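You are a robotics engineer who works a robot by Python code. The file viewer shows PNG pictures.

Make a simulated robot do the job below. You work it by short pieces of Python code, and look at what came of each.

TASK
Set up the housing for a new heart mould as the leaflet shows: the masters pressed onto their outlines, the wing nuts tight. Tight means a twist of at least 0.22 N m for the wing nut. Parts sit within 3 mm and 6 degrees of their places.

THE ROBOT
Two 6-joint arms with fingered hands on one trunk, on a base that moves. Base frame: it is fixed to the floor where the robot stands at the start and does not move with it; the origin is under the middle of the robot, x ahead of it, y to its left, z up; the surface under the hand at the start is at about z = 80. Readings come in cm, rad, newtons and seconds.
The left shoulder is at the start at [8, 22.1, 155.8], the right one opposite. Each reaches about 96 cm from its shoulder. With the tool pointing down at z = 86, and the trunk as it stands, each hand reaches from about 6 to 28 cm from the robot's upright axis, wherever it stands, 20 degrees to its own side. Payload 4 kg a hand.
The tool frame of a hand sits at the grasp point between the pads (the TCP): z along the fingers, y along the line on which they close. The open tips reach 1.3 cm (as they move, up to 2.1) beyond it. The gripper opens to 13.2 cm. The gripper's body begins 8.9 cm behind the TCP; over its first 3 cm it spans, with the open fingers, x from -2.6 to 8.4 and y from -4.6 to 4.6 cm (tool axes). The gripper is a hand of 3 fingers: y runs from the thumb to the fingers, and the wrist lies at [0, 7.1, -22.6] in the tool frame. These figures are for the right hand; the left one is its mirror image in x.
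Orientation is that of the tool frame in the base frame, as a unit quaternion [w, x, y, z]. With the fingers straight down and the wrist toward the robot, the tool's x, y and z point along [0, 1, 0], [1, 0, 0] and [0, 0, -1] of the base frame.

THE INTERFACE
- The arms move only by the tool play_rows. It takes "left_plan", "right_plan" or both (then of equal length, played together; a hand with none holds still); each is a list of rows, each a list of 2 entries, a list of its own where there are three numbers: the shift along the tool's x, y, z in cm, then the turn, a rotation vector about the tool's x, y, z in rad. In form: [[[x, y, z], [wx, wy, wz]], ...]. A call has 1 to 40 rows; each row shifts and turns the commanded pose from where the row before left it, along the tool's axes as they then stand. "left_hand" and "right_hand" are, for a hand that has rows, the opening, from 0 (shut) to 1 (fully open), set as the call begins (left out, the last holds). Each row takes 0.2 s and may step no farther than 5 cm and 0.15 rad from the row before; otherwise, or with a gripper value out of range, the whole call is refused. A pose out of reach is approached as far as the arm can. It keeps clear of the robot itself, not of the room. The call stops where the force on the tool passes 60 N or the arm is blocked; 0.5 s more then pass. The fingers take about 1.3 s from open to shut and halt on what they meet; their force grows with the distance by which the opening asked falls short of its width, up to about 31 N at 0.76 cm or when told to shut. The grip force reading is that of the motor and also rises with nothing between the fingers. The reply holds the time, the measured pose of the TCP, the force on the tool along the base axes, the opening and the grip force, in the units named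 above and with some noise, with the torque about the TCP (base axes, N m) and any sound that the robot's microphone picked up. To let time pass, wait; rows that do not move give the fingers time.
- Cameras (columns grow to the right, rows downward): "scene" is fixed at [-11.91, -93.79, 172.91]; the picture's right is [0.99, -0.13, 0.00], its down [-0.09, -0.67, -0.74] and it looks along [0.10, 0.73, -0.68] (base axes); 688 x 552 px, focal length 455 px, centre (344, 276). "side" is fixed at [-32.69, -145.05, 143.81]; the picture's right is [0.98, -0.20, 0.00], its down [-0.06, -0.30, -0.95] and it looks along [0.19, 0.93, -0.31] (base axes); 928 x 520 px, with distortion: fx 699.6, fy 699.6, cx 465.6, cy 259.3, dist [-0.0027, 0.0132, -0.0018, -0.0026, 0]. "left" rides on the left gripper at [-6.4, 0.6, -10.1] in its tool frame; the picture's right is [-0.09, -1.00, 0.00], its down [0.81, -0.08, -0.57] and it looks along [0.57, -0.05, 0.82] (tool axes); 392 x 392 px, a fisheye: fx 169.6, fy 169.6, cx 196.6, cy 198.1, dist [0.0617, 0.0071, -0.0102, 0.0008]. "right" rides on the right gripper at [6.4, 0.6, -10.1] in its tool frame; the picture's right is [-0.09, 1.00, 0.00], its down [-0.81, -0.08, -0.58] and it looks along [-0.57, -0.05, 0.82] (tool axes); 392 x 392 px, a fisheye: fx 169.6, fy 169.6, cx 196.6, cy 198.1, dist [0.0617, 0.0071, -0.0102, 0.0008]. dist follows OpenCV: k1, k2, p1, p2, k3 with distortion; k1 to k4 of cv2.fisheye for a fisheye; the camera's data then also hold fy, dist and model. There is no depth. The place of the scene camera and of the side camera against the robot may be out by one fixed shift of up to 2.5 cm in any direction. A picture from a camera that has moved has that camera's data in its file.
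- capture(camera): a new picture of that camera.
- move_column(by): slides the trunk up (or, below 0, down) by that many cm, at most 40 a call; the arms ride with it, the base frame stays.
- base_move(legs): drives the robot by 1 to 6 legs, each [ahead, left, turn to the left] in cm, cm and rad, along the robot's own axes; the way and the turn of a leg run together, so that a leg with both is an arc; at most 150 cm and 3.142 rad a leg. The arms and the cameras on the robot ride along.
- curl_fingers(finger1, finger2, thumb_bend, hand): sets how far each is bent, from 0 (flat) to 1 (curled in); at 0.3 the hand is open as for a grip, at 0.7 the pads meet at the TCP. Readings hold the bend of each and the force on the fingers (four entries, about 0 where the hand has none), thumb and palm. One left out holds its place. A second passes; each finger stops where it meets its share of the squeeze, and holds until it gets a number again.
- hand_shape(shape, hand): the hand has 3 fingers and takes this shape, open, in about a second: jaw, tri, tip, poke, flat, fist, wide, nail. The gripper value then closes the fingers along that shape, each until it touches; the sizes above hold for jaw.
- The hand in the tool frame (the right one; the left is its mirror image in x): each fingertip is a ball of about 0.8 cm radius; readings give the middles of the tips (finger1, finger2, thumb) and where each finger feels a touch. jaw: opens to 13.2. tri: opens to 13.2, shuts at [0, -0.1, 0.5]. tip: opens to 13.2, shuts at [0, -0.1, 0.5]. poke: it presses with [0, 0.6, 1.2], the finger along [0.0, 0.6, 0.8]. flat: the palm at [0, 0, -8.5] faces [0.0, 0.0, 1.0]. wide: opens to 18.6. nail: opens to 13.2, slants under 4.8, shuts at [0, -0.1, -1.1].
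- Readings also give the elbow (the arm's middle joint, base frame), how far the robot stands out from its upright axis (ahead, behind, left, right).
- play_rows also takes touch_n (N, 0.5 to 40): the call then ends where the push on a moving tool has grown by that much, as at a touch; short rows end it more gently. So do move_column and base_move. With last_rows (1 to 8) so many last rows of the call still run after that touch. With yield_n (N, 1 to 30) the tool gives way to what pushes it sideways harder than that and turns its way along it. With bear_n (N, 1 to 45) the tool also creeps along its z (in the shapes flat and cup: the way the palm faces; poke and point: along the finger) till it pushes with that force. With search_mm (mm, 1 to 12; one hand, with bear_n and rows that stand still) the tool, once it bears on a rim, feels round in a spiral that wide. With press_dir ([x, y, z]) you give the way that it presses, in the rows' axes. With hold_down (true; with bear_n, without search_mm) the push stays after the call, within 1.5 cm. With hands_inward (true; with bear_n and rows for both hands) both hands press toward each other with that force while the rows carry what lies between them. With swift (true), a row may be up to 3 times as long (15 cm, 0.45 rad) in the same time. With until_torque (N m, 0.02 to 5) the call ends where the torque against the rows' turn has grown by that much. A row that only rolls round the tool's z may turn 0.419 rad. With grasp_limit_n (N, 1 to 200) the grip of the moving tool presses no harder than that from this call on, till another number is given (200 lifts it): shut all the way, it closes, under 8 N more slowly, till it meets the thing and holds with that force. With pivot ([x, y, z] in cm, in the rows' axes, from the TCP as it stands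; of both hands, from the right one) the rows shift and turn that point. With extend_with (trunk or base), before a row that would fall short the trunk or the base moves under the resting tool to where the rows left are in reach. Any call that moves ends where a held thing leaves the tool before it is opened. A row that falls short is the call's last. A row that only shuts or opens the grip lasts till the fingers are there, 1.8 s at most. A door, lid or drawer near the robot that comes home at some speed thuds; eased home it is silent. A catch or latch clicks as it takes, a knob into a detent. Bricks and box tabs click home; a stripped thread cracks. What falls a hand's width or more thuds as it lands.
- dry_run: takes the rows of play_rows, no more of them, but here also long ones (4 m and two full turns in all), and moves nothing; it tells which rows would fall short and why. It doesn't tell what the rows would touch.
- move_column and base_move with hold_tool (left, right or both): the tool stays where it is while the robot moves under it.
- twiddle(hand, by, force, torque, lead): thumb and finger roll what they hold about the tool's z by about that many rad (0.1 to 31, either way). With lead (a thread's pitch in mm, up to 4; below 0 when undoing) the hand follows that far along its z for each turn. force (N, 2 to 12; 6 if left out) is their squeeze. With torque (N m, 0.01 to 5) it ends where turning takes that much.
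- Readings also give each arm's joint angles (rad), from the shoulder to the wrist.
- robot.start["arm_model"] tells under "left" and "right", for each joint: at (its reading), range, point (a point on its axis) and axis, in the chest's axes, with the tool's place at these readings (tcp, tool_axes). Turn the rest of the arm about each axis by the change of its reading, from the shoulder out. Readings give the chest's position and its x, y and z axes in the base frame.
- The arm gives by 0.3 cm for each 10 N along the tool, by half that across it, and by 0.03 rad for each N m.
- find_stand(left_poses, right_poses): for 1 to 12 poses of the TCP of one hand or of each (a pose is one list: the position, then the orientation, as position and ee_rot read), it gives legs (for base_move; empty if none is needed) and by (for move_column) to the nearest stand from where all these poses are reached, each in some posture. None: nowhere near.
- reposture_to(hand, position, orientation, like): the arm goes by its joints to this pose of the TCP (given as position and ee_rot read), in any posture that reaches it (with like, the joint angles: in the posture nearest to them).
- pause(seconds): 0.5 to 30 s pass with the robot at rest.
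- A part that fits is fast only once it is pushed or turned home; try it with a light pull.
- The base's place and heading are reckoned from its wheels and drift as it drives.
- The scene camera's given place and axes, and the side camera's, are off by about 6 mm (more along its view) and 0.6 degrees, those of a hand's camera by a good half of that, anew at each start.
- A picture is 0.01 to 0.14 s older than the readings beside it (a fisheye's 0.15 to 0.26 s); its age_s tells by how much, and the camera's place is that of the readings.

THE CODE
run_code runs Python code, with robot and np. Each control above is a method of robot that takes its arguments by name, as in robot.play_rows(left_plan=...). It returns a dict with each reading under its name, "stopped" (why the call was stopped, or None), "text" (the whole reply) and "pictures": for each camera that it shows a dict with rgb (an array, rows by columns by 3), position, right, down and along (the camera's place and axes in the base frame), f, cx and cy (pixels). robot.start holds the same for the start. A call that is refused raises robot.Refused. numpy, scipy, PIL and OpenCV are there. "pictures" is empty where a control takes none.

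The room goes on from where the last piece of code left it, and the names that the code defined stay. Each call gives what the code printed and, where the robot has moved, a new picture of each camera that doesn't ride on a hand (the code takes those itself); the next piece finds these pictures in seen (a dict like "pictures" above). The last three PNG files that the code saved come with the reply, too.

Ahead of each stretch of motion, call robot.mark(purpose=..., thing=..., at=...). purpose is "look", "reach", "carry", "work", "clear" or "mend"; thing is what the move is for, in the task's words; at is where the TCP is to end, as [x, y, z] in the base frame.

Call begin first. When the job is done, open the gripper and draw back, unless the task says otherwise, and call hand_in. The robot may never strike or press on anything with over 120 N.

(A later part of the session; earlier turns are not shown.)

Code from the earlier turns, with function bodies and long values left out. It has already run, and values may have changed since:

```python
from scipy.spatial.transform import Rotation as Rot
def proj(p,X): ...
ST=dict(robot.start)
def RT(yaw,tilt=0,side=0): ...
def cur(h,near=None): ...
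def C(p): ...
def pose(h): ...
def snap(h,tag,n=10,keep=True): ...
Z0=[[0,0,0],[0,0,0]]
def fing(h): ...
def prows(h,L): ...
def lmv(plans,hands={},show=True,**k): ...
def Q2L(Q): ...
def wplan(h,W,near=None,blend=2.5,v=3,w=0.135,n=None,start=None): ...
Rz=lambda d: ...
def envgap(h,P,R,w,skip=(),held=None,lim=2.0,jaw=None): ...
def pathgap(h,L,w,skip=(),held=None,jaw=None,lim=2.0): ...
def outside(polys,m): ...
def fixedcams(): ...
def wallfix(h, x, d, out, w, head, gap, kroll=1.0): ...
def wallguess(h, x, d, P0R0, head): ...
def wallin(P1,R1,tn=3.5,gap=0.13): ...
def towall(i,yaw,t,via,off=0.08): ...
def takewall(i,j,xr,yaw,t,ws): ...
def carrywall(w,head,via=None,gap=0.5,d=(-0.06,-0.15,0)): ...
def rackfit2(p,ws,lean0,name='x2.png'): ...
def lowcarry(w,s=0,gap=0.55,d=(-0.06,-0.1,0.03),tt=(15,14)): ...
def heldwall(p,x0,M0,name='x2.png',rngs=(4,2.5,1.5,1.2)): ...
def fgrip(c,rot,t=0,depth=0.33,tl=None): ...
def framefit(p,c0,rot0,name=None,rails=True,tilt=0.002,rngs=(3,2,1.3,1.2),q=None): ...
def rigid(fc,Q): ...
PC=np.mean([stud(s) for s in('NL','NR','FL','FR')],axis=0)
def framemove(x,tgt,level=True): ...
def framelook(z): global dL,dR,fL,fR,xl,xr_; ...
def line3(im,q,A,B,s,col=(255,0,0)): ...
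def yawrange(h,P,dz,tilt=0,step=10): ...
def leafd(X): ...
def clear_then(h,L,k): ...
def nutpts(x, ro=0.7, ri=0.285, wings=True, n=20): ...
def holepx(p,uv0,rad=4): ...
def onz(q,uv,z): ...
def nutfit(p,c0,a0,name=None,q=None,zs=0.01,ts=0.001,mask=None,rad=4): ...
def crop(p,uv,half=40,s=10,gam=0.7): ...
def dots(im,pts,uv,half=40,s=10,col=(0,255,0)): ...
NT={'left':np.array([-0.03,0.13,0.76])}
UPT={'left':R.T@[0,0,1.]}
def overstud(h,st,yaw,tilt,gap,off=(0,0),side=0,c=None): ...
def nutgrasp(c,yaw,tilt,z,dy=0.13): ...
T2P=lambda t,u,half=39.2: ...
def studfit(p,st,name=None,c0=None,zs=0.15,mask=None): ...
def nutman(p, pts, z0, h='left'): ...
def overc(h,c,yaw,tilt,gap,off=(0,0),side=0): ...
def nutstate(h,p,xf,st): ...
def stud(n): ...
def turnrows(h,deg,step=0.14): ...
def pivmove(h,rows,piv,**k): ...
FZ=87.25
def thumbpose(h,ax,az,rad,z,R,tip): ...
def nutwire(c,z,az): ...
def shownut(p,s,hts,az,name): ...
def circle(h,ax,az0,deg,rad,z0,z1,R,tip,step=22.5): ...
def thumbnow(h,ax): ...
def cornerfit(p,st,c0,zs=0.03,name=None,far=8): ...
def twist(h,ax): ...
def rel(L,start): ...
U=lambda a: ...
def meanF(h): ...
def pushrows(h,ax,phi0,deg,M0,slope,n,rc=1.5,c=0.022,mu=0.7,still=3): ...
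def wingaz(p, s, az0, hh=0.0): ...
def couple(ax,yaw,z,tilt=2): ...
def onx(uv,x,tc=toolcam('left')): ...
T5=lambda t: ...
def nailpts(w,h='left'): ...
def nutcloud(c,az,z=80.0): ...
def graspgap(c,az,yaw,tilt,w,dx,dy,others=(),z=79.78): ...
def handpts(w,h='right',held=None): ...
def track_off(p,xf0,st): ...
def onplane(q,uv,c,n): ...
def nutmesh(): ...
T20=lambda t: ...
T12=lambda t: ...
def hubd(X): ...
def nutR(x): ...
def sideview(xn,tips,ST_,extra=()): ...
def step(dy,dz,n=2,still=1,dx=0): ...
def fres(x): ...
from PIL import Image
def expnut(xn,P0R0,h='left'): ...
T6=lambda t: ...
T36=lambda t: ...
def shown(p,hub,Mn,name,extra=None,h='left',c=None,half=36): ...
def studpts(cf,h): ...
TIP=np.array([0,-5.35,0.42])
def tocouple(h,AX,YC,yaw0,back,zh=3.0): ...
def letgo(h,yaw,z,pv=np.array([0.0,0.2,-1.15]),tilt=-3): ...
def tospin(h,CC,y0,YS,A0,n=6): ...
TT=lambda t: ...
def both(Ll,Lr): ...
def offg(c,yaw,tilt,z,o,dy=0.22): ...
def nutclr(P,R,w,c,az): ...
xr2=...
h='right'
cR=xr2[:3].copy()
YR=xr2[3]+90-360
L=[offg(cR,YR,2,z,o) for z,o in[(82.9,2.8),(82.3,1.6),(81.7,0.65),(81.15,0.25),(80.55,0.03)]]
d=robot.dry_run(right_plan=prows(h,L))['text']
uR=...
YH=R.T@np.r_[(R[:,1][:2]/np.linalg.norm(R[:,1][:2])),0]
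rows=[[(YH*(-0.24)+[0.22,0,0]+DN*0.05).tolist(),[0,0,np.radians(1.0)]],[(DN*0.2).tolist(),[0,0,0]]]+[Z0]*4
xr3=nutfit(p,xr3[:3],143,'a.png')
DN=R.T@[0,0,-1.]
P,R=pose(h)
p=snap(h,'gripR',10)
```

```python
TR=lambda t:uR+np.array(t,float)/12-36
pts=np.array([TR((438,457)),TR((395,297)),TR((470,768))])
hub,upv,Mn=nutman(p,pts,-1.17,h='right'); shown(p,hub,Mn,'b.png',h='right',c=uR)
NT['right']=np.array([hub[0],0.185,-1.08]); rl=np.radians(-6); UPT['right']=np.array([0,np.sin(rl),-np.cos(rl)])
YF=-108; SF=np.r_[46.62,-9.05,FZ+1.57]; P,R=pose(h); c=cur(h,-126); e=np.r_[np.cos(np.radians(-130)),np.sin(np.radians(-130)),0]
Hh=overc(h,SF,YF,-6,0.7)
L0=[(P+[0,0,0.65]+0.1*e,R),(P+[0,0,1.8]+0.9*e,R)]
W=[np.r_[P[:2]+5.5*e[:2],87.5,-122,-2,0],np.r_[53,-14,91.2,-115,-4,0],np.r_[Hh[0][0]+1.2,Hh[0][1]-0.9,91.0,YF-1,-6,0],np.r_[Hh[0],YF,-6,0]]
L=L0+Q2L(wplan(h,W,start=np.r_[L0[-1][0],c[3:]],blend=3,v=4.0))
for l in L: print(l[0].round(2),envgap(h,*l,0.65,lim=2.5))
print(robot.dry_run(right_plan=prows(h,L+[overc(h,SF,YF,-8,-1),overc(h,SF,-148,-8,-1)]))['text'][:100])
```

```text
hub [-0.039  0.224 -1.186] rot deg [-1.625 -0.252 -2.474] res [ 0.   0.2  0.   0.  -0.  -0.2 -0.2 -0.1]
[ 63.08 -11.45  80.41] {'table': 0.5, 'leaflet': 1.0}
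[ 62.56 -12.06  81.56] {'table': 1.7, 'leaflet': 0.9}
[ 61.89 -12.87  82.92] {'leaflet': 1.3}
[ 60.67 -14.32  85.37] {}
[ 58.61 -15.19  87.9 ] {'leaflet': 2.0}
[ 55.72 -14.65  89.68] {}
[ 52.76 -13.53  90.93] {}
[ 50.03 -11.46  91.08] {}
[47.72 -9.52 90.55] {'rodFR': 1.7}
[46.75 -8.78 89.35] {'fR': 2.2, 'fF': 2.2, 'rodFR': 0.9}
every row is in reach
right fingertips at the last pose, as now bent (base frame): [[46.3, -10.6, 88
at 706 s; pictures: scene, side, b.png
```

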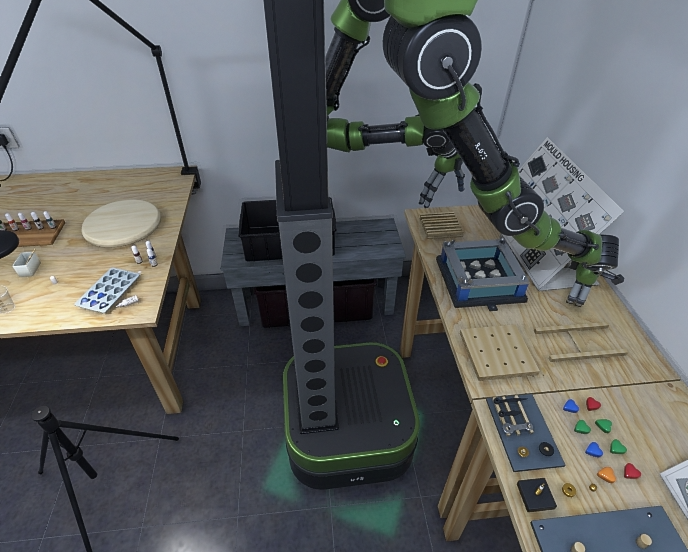

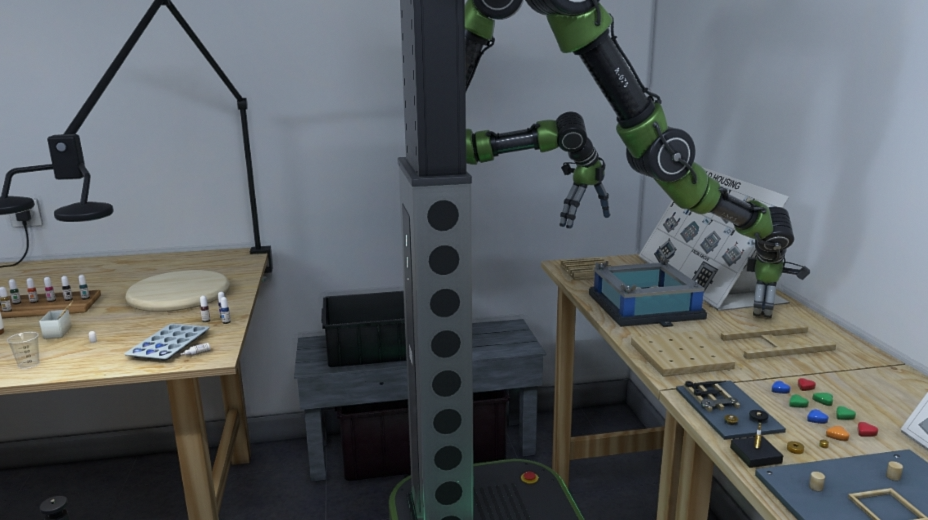

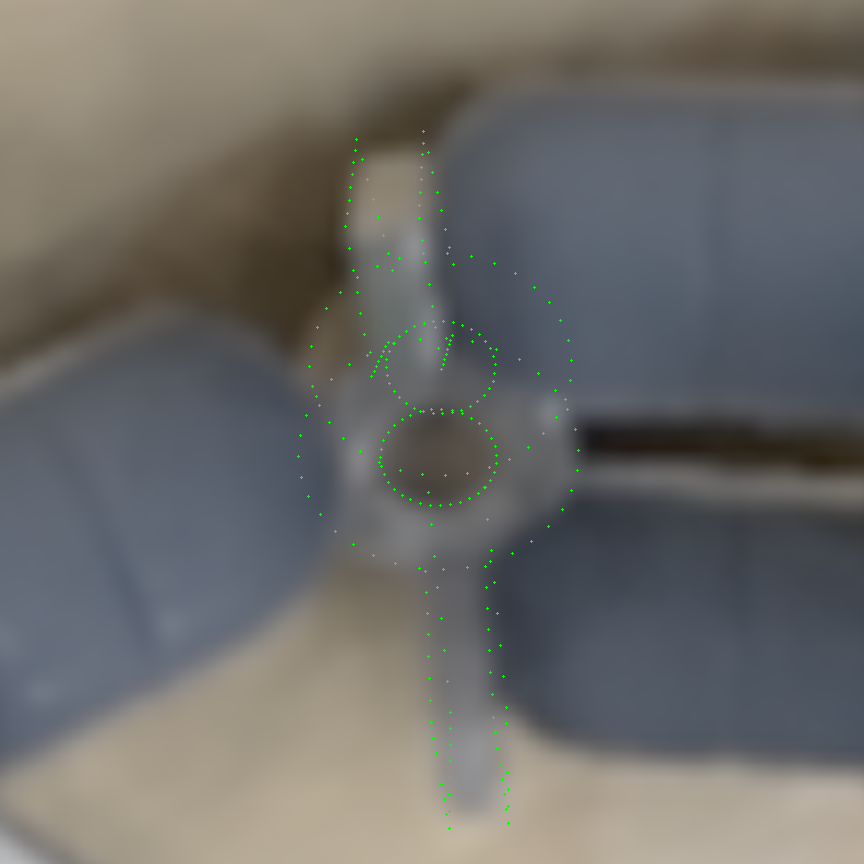

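```python
robot.mark(purpose='carry',thing='wing nut',at=(Hh[0]+[0,0,-1.75]).round(2).tolist())
r=lmv({h:prows(h,L)+[Z0]},grasp_limit_n=4.5); fing(h)
p=snap(h,'hovFR',8)
Image.fromarray(crop(p,uR,36,12,gam=0.7)).save('b.png')
AXF=np.r_[SF[:2],FZ]
cf=cornerfit(p,'FR',AXF,name='c.png',zs=0.005); print('corner',cf)
cf2=cornerfit(p,'FR',cf,zs=0.2)
xf=framefit(p,np.r_[PC[:2],FZ],-1.4,None,rails=False,tilt=0.0005); sx,sy=np.sign(stud('FR')-PC); sf=np.r_[xf[:2]+Rz(xf[5])[:2,:2]@[sx*8.2,sy*8.2],xf[2]]; print('by frame',sf)
```

```text
t=708.3 stopped=None
 right [  46.398   -8.922   89.119 -108.003   -6.115   -0.354] F=[-0.4  0.3 -0.2] T=[ 0.02  0.02 -0.02] w=0.50 gf=4.1
 ff [1.8, 2.2, 0.1, 0.0, 3.8, 0.0] tips [[1.19, 1.06, -1.09], [-1.2, 0.96, -1.0], [0.05, -1.15, -1.18]] ['right_touch: [[1.1, 0.31, -1.14], [-0.97, 0.33, -0.99], [-0.11, -0.51, -0.99]]'] []
fit [46.586 -9.141 87.25 ] n [35] med px 0.19 in 0.83
corner [46.586 -9.141 87.25 ]
fit [46.573 -9.128 87.209] n [35] med px 0.22 in 0.8
fit [38.796 -0.917 87.496  0.     0.    -1.506] n [111] med px 0.23 in 0.89
by frame [46.777 -9.329 87.496]
at 708 s; pictures: scene, side, b.png, c.png
```

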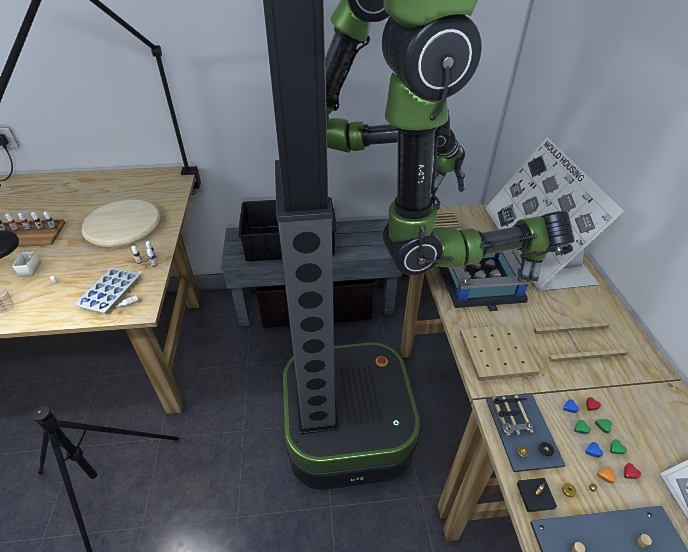

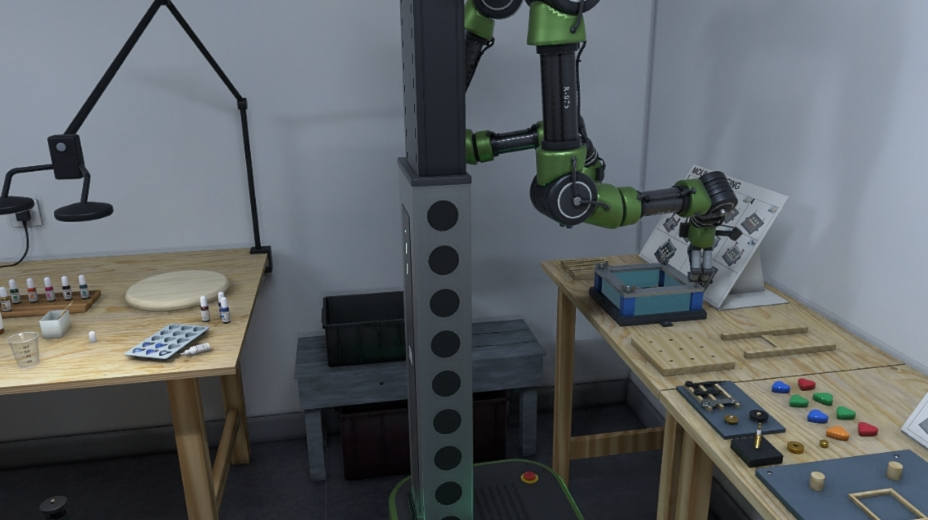

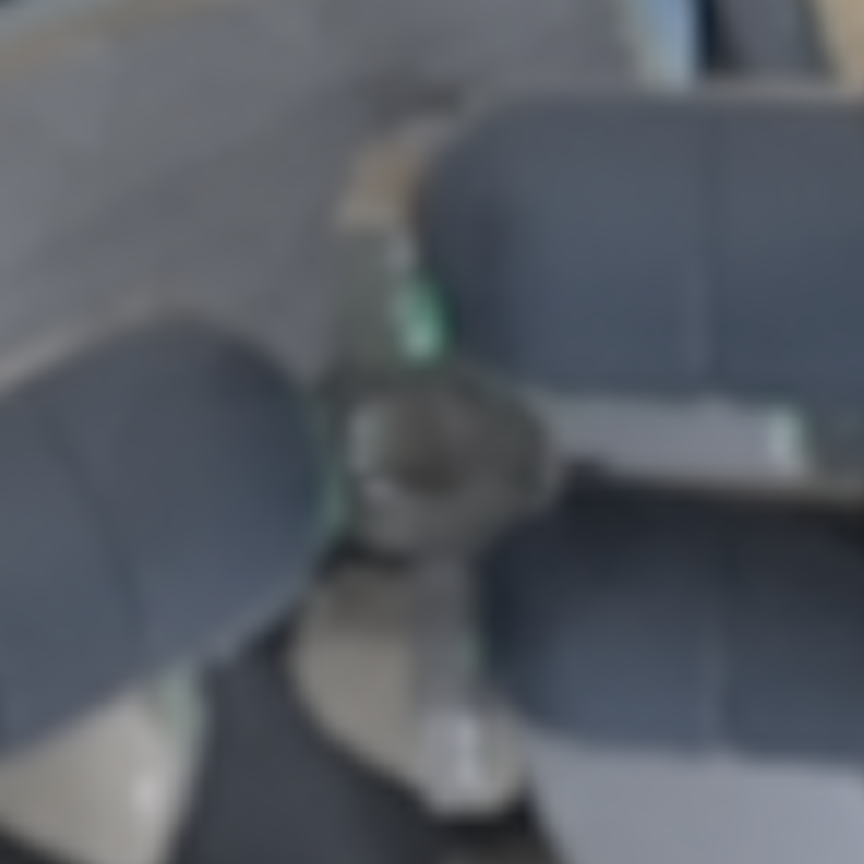

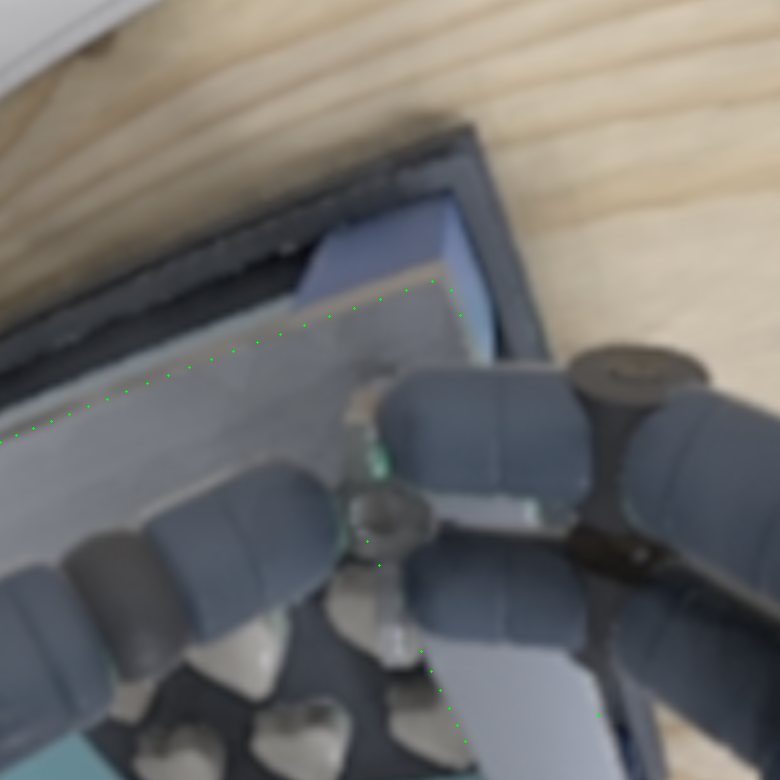

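```python
P,R=pose(h)
xf=framefit(p,xf[:3],xf[5],'a.png',rails=False,tilt=0.02); M=Rot.from_rotvec([xf[3],xf[4],0]).as_matrix()@Rz(xf[5]); sf=xf[:3]+M@[sx*8.2,sy*8.2,0]; print('by frame, free tilt',sf)
for z in (87.15,87.25,87.35,87.45): cornerfit(p,'FR',np.r_[cf[:2]+(z-87.25)*np.array([0.6,-0.3]),z],zs=0.002)
im=crop(p,uR,36,12,gam=1.0).astype(float); im=np.clip((im-25)*2.6,0,255).astype(np.uint8); Image.fromarray(im).save('c.png')
pts=np.array([TR((425,450)),TR((372,295)),TR((455,755))])
hub,upv,Mn=nutman(p,pts,-1.1,h='right'); shown(p,hub,Mn,'b.png',studpts(cf,h),h='right',c=uR)
```

```text
fit [38.726 -0.878 87.397  0.001  0.008 -1.298] n [115] med px 0.21 in 0.84
by frame, free tilt [46.738 -9.261 87.323]
fit [46.555 -9.111 87.15 ] n [35] med px 0.23 in 0.8
fit [46.586 -9.141 87.25 ] n [35] med px 0.19 in 0.83
fit [46.617 -9.237 87.35 ] n [35] med px 0.2 in 0.86
fit [46.648 -9.269 87.45 ] n [35] med px 0.25 in 0.89
hub [-0.051  0.156 -1.088] rot deg [-3.394  0.421 -3.028] res [-0.   0.  -0.  -0.1  0.   0.1  0.1  0.2]
at 708 s; pictures: a.png, c.png, b.png
```

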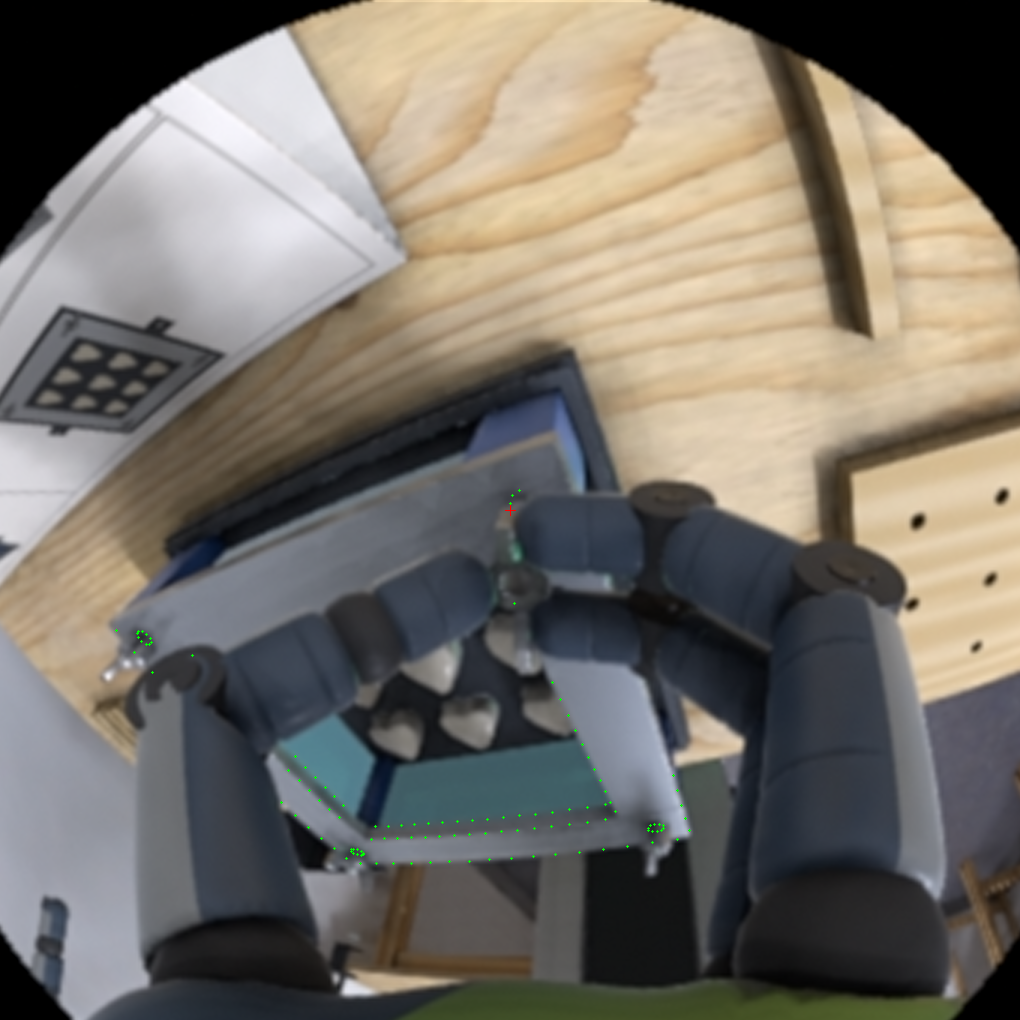

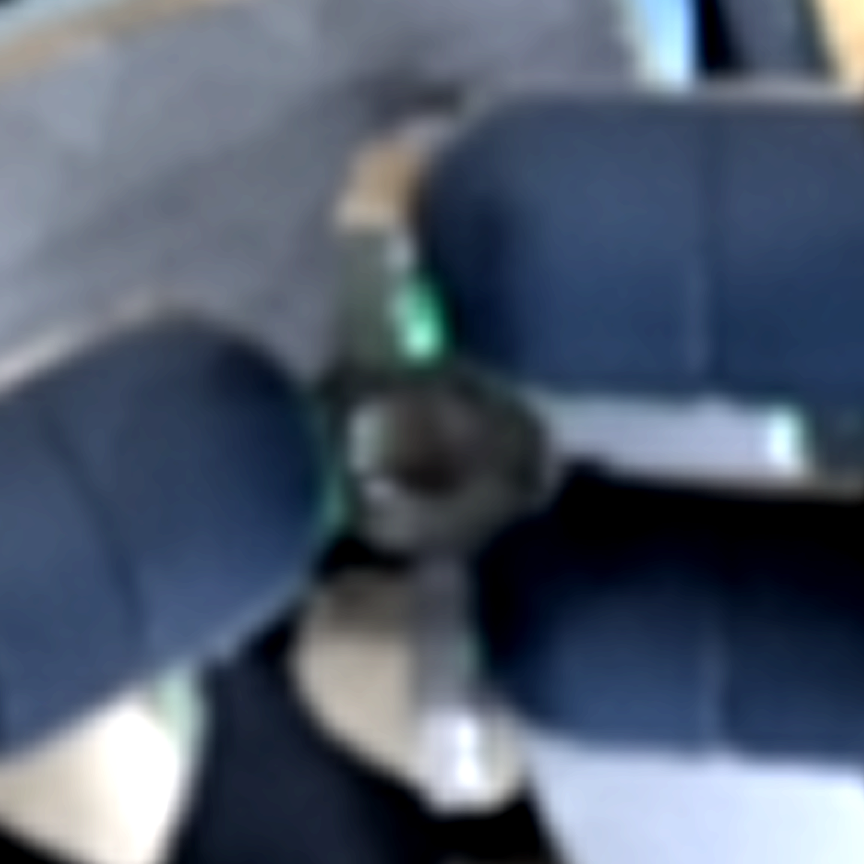

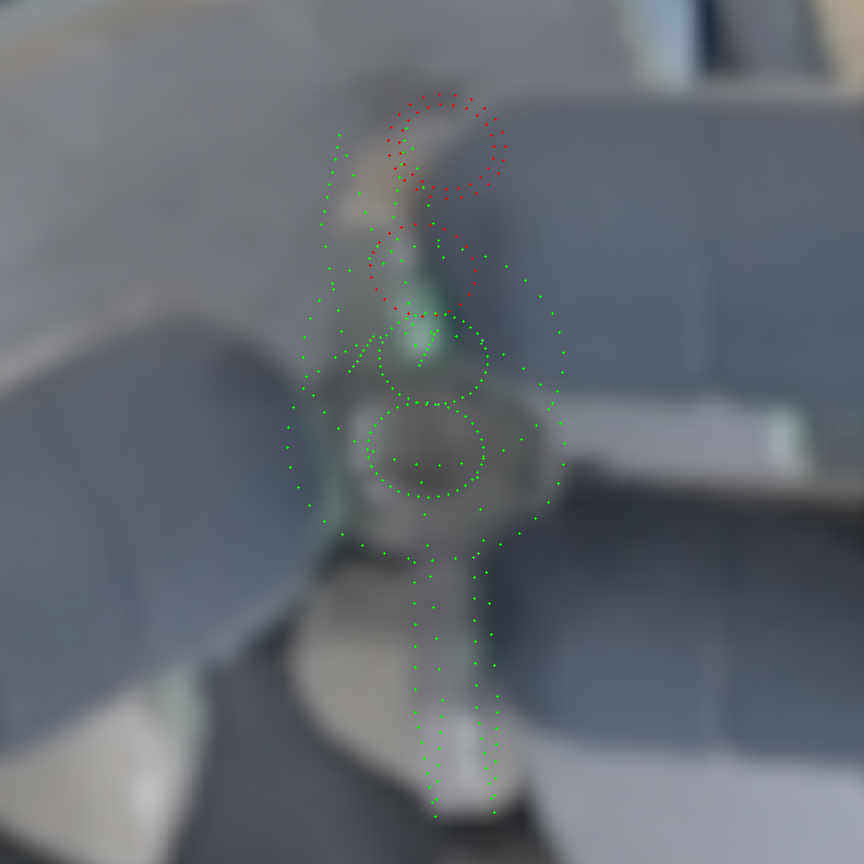

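```python
rl=np.radians(-4.3); upv2=np.array([0,np.sin(rl),-np.cos(rl)]); NT['right']=hub+[0.01,0,0.02]; UPT['right']=upv2
SF=np.r_[46.62,-9.15,87.3+1.57]; AXF=np.r_[SF[:2],87.3]
P,R=pose(h); print('gap now',(P+R@(hub-0.88*upv))-SF)
A=overc(h,SF,YF,-4.3,0.42); mid=((P+A[0])/2,RT(YF,-5.2))
L=[mid,A]+[overc(h,SF,YF,-4.3,g) for g in (0.32,0.15,-0.05,-0.3,-0.55)]
print(A[0]-P)
ax=(RT(YF,-4.8).T@[0,0,-1.]).tolist()
r=lmv({h:prows(h,L)+[Z0]*2},bear_n=2.5,press_dir=ax); fing(h); print(meanF(h))
p=snap(h,'onFR',8); P,R=pose(h)
cf=cornerfit(p,'FR',AXF,name='c.png',zs=0.005); print('corner',cf,'nut bottom above frame',(P+R@(NT[h]-0.88*upv2))-cf)
Image.fromarray(crop(p,uR,36,12,gam=0.6)).save('b.png')
```

```text
gap now [-0.333  0.023  0.436]
[ 0.334 -0.017 -0.003]
t=710.3 stopped=None
 right [  46.803   -8.747   87.672 -107.988   -4.181   -0.102] F=[2.6 0.1 1.4] T=[ 0.    0.03 -0.03] w=0.50 gf=4.4
 ff [2.2, 2.0, 0.0, 0.1, 4.4, 0.0] tips [[1.19, 1.06, -1.09], [-1.2, 0.96, -1.0], [0.05, -1.15, -1.18]] ['right_touch: [[0.91, 0.43, -1.11], [-1.16, 0.41, -1.08], [0.02, -0.48, -1.0]]'] []
[1.61 0.03 0.52]
fit [46.669 -9.043 87.301] n [40] med px 0.25 in 0.92
corner [46.669 -9.043 87.301] nut bottom above frame [0.022 0.085 0.546]
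at 710 s; pictures: scene, side, c.png, b.png
```

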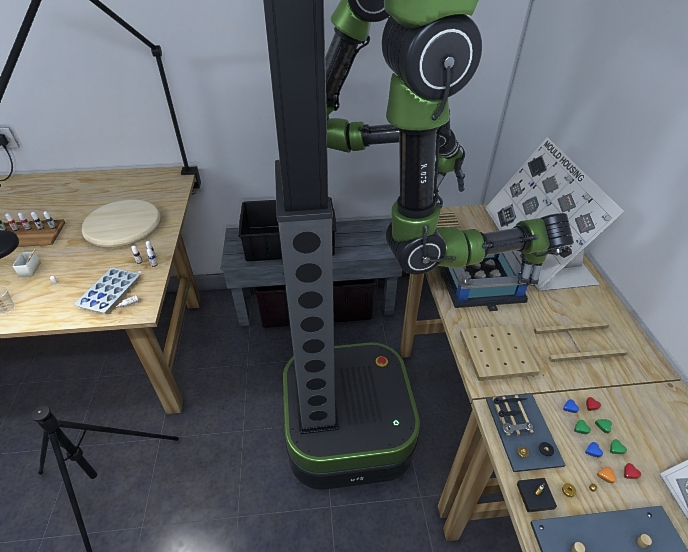

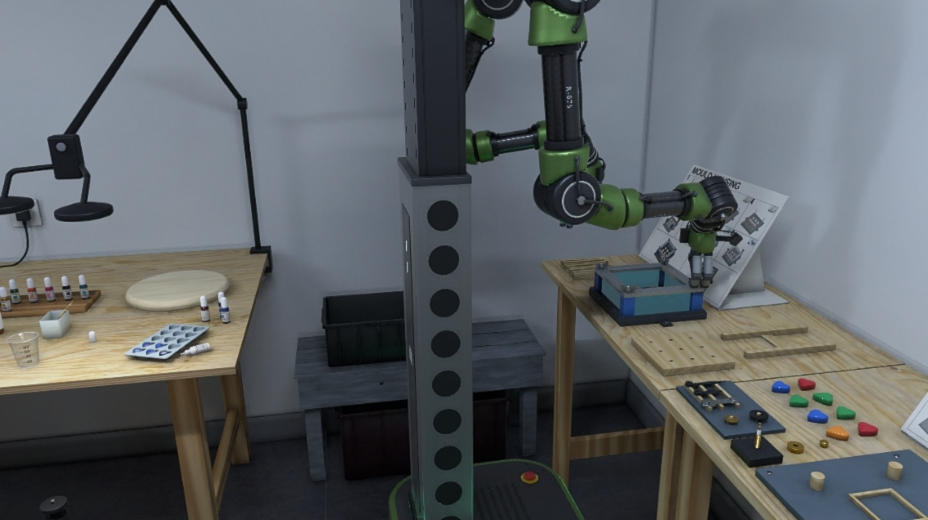

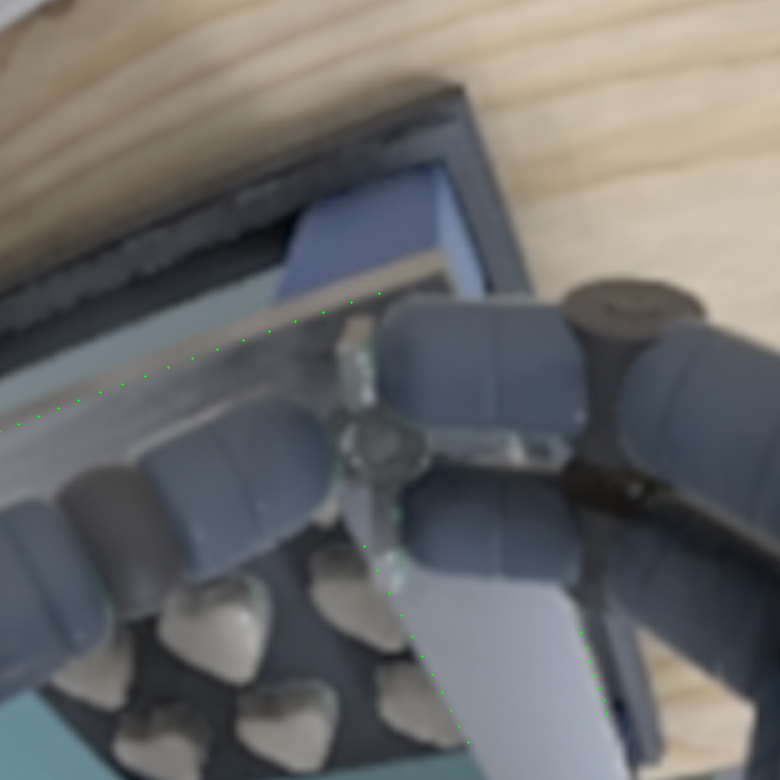

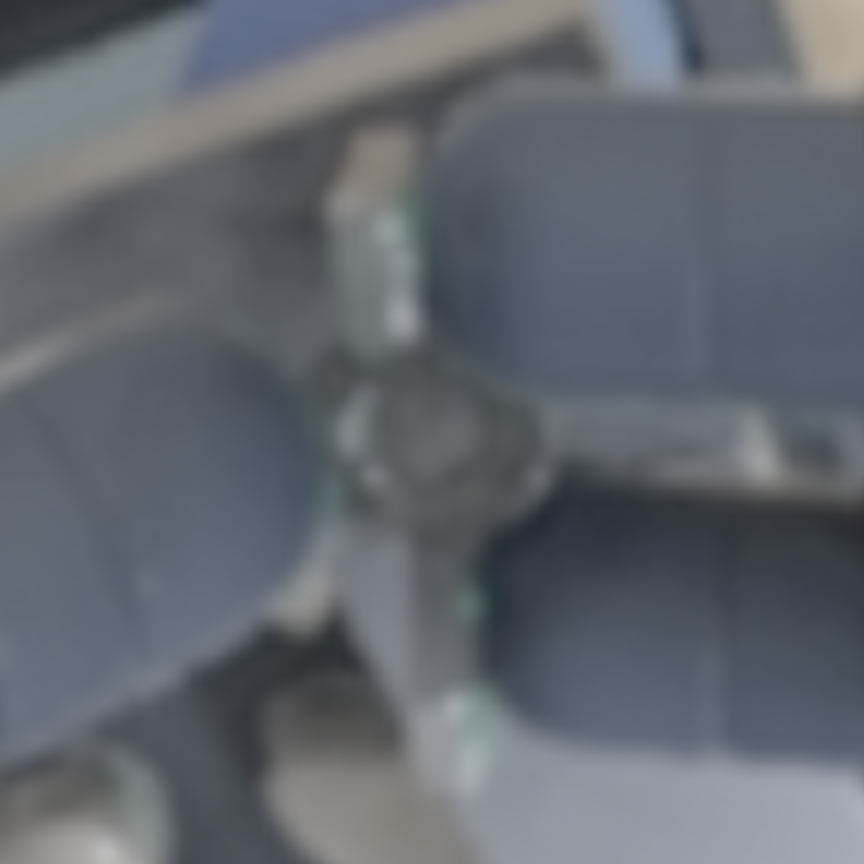

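```python
P,R=pose(h); YST=cur(h,-108)[3]; print('start yaw',YST,'axis',P+R@[0.06,0.15,-1.05])
robot.mark(purpose='work',thing='wing nut',at=P.round(2).tolist())
rows,ax=turnrows(h,39); rows[0][0]=[0.06,0,0]
r=pivmove(h,rows+[Z0],[0.03,0.15,-1.05],bear_n=2.5,press_dir=ax,until_torque=0.15)
p=snap(h,'startFR',10); P,R=pose(h)
cf=cornerfit(p,'FR',np.r_[46.7,-9.05,87.3],name='c.png',zs=0.005); print('corner',cf,'nut bottom above frame',(P+R@(NT[h]-0.88*upv2))-cf)
Image.fromarray(crop(p,uR,36,12,gam=0.6)).save('b.png')
```

```text
start yaw -107.98841765995006 axis [46.792 -8.981 88.709]
t=711.9 stopped=None
 right [  46.87    -8.857   87.544 -147.047   -4.376   -0.039] F=[ 0.7 -1.4  2.8] T=[0.03 0.03 0.04] w=0.56 gf=4.6
 ff [1.2, 3.4, 0.1, 0.0, 5.1, 0.0] tips [[1.23, 0.97, -1.04], [-1.2, 0.96, -1.0], [0.05, -1.15, -1.18]] ['right_touch: [[0.77, 0.45, -1.15], [-1.12, 0.34, -1.12], [-0.04, -0.65, -1.11]]'] []
fit [46.796 -8.852 87.3  ] n [16] med px 0.25 in 0.94
corner [46.796 -8.852 87.3  ] nut bottom above frame [-0.146 -0.098  0.417]
at 712 s; pictures: scene, side, c.png, b.png
```

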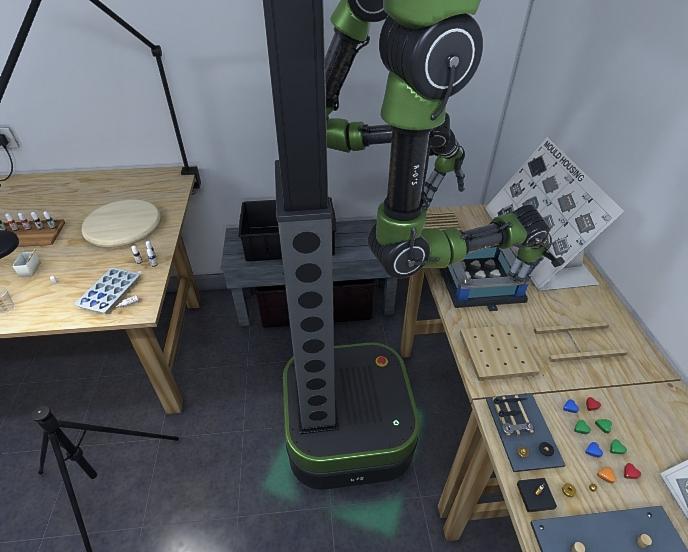

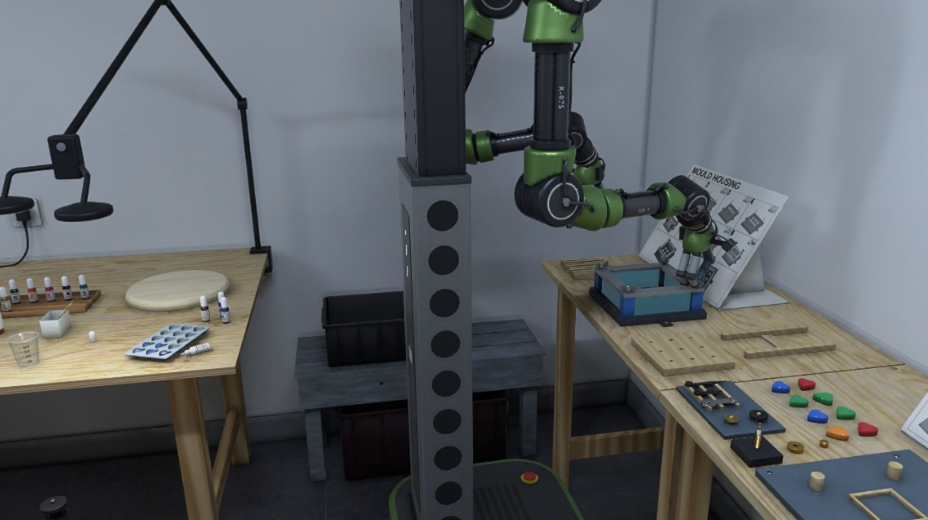

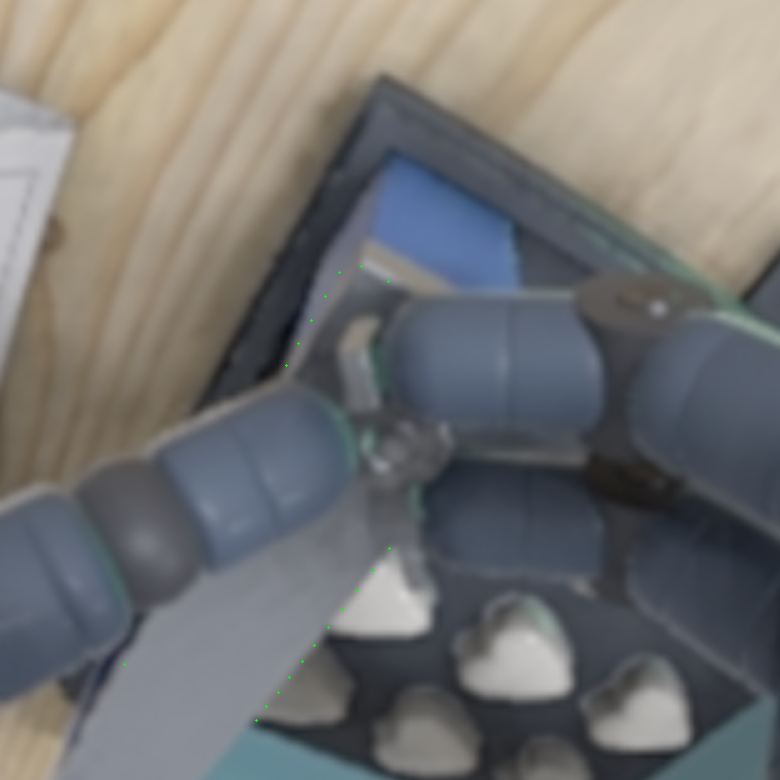

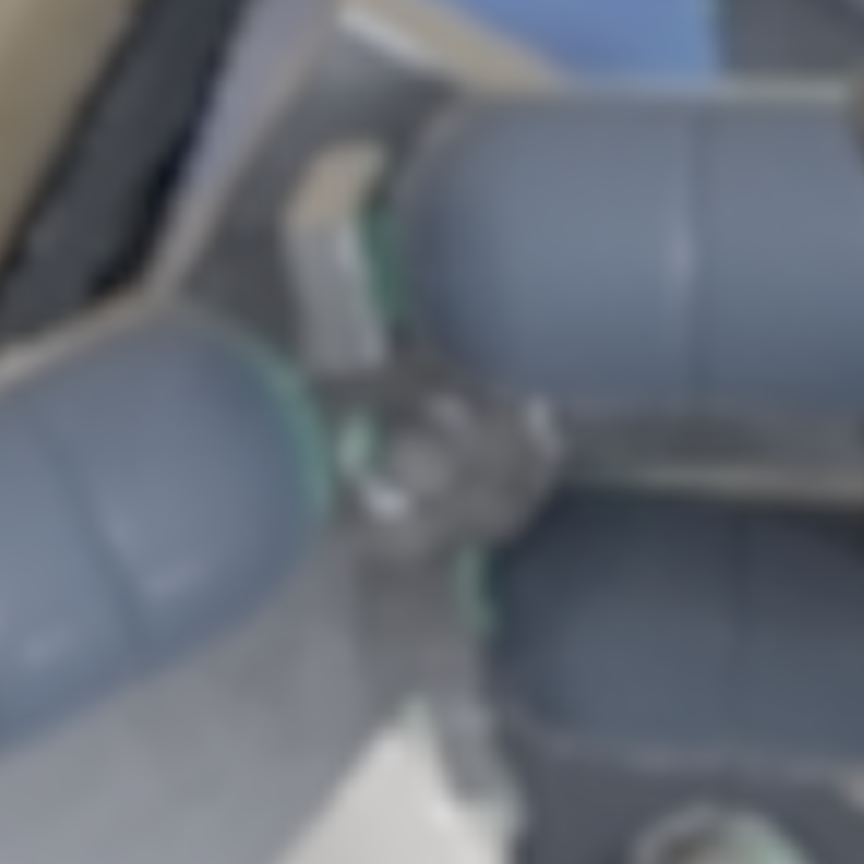

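```python
FZ=87.3; AXF=np.r_[46.72,-9.0,FZ]; YS=-112; RS=RT(YS,-3); CC=AXF+0.08*np.r_[np.cos(np.radians(YS)),np.sin(np.radians(YS)),0]
y0=cur(h,-147)[3]
r=lmv({h:letgo(h,y0,FZ+2.7,pv=np.array([0,0.15,-1.1]),tilt=-1)},{h:1.7/13.2}); fing(h)
def tospin2(h,CC,y0,YS,A0,n=6):
    P,R=pose(h); RS=RT(YS,-3); E=thumbpose(h,CC,A0,2.1,FZ+1.6,RS,TIP); T0=P+R@[0,-5.35,0]; Te=E[0]+E[1]@TIP; L=[]
    for i in range(n):
        k=(i+1)/n; Rk=RT(y0+(YS-y0)*k,-3*k); Tk=T0+(Te-T0)*k**1.2; Tk[2]=FZ+2.05-0.45*k; L.append((Tk-Rk@TIP,Rk))
    return L
A0=35
L=tospin2(h,CC,y0,YS,A0)+circle(h,CC,A0,742.5,1.9,FZ+1.55,FZ+1.44,RS,TIP)
for l in L[:7]: print(l[0].round(2),(l[0]+l[1]@TIP).round(2),[(l[0]+l[1]@[x,5.25,0.5]).round(1) for x in(-1.2,)],envgap(h,*l,9,lim=1.5))
print(pathgap(h,L,9,lim=3))
print(len(L),robot.dry_run(right_plan=prows(h,L))['text'][:100])
p=snap(h,'relFR',6); Image.fromarray(crop(p,proj(C(p),AXF+[0,0,1.2]),36,12,gam=0.7)).save('a.png')
```

```text
t=713.7 stopped=None
 right [  46.72    -8.932   88.888 -146.973   -0.969    0.004] F=[ 1.2 -0.7 -0.2] T=[-0.01  0.03  0.02] w=1.66 gf=0.1
 ff [0.1, 0.0, 0.0, 0.0, 0.0, 0.0] tips [[1.22, 1.55, -1.08], [-1.19, 1.7, -1.11], [0.01, -1.7, -1.2]] [] []
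[46.71 -9.59 89.65] [50.88 -6.23 89.28] [array([ 41.9, -11.9,  89.1])] {}
[ 46.65 -10.28  89.53] [50.46 -6.51 89.2 ] [array([ 42.1, -13.1,  88.9])] {}
[ 46.58 -10.96  89.4 ] [49.99 -6.82 89.12] [array([ 42.3, -14.2,  88.8])] {}
[ 46.51 -11.62  89.28] [49.49 -7.16 89.05] [array([ 42.6, -15.3,  88.6])] {'fR': 1.4, 'fF': 1.3}
[ 46.45 -12.25  89.16] [48.96 -7.51 88.98] [array([ 43. , -16.3,  88.4])] {'fR': 1.0, 'fF': 1.0}
[ 46.4  -12.84  89.04] [48.41 -7.87 88.9 ] [array([ 43.3, -17.2,  88.3])] {'fR': 0.7, 'fF': 0.7, 'rodFR': 1.0}
[ 46.56 -13.63  88.99] [48.57 -8.66 88.85] [array([ 43.5, -18. ,  88.2])] {'fR': 0.7, 'fF': 0.7, 'rodFR': 0.9}
{'wR': 1.3, 'fR': 0.5, 'fF': 0.5, 'pFR': 1.3, 'rodFR': 0.6, 'wF': 1.3}
39 every row is in reach
right fingertips at the last pose, as now bent (base frame): [[47.1, -15.6, 89
at 714 s; pictures: scene, side, a.png
```

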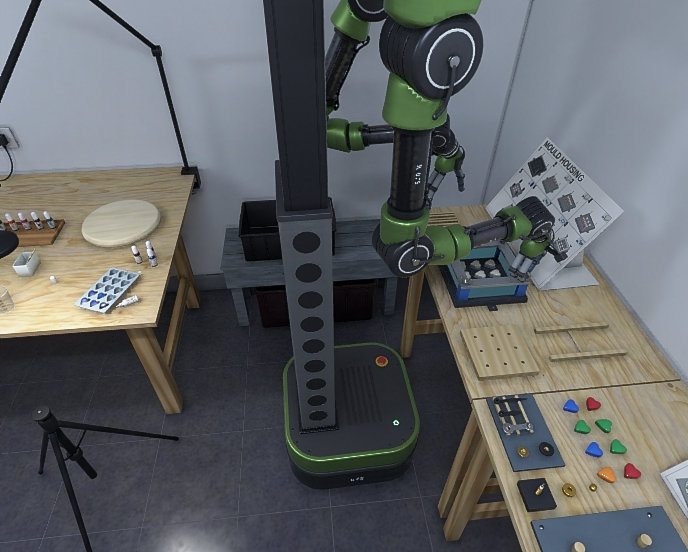

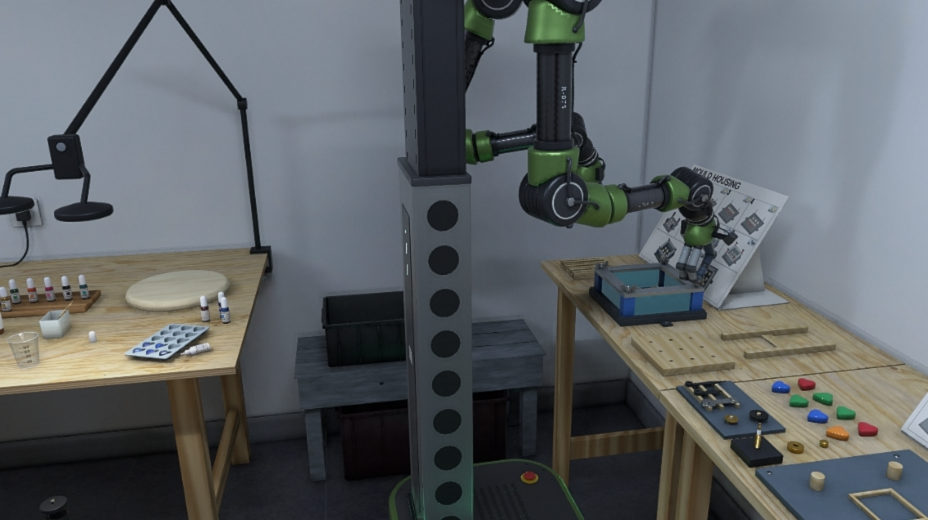

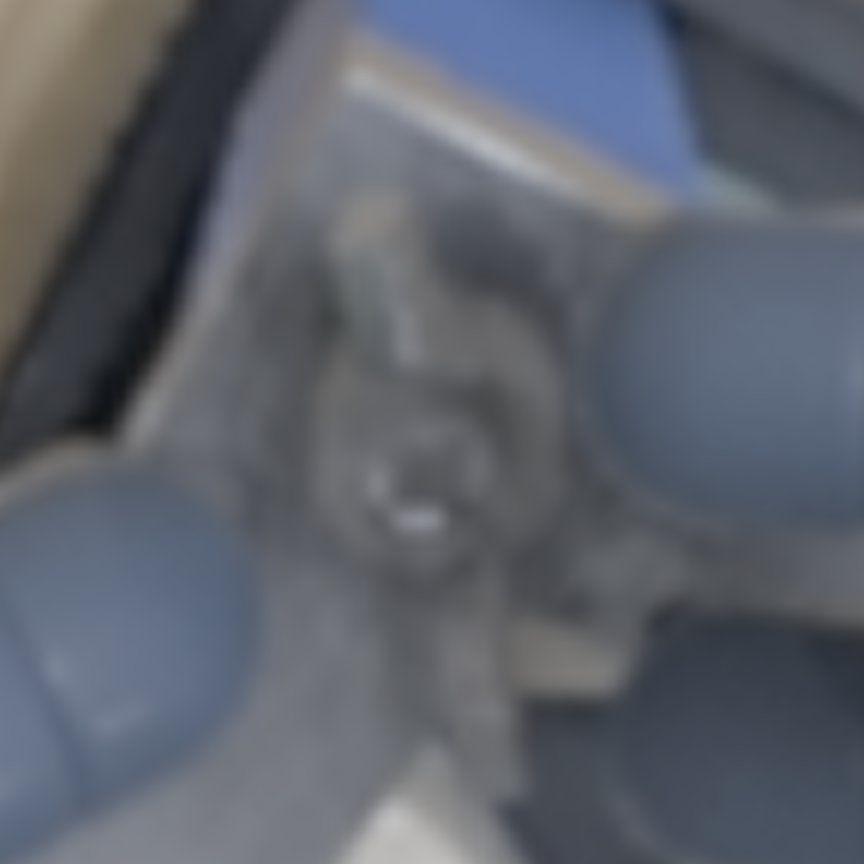

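```python
robot.mark(purpose='work',thing='wing nut',at=L[-1][0].round(2).tolist())
r=lmv({h:prows(h,L)+[Z0]},{h:9/13.2},touch_n=6); fing(h); print(thumbnow(h,AXF))
p=snap(h,'spinFR1',8); P,R=pose(h); A1=A0-742.5
print('expected wing az',(A1-25)%360)
cf=cornerfit(p,'FR',AXF,zs=0.003,name='c.png')
shownut(p,AXF,[0.25],(A1-25)%360,'a.png')
```

```text
t=725.8 stopped=None
 right [  46.562  -13.622   88.853 -111.974   -2.938    0.067] F=[-0.5  1.9  0.3] T=[0.06 0.   0.08] w=8.96 gf=0.1
 ff [0.0, 0.1, 0.0, 0.1, 2.0, 0.0] tips [[1.16, 5.23, 0.56], [-1.16, 5.27, 0.57], [0.01, -5.55, 0.33]] ['right_touch: [-, -, [0.14, -4.68, 0.16]]'] []
(np.float64(15.326401805532386), np.float64(2.0034304929660633), np.float64(88.80758536784299))
expected wing az 347.5
fit [46.597 -8.834 87.3  ] n [43] med px 0.17 in 0.88
at 726 s; pictures: scene, side, c.png, a.png
```

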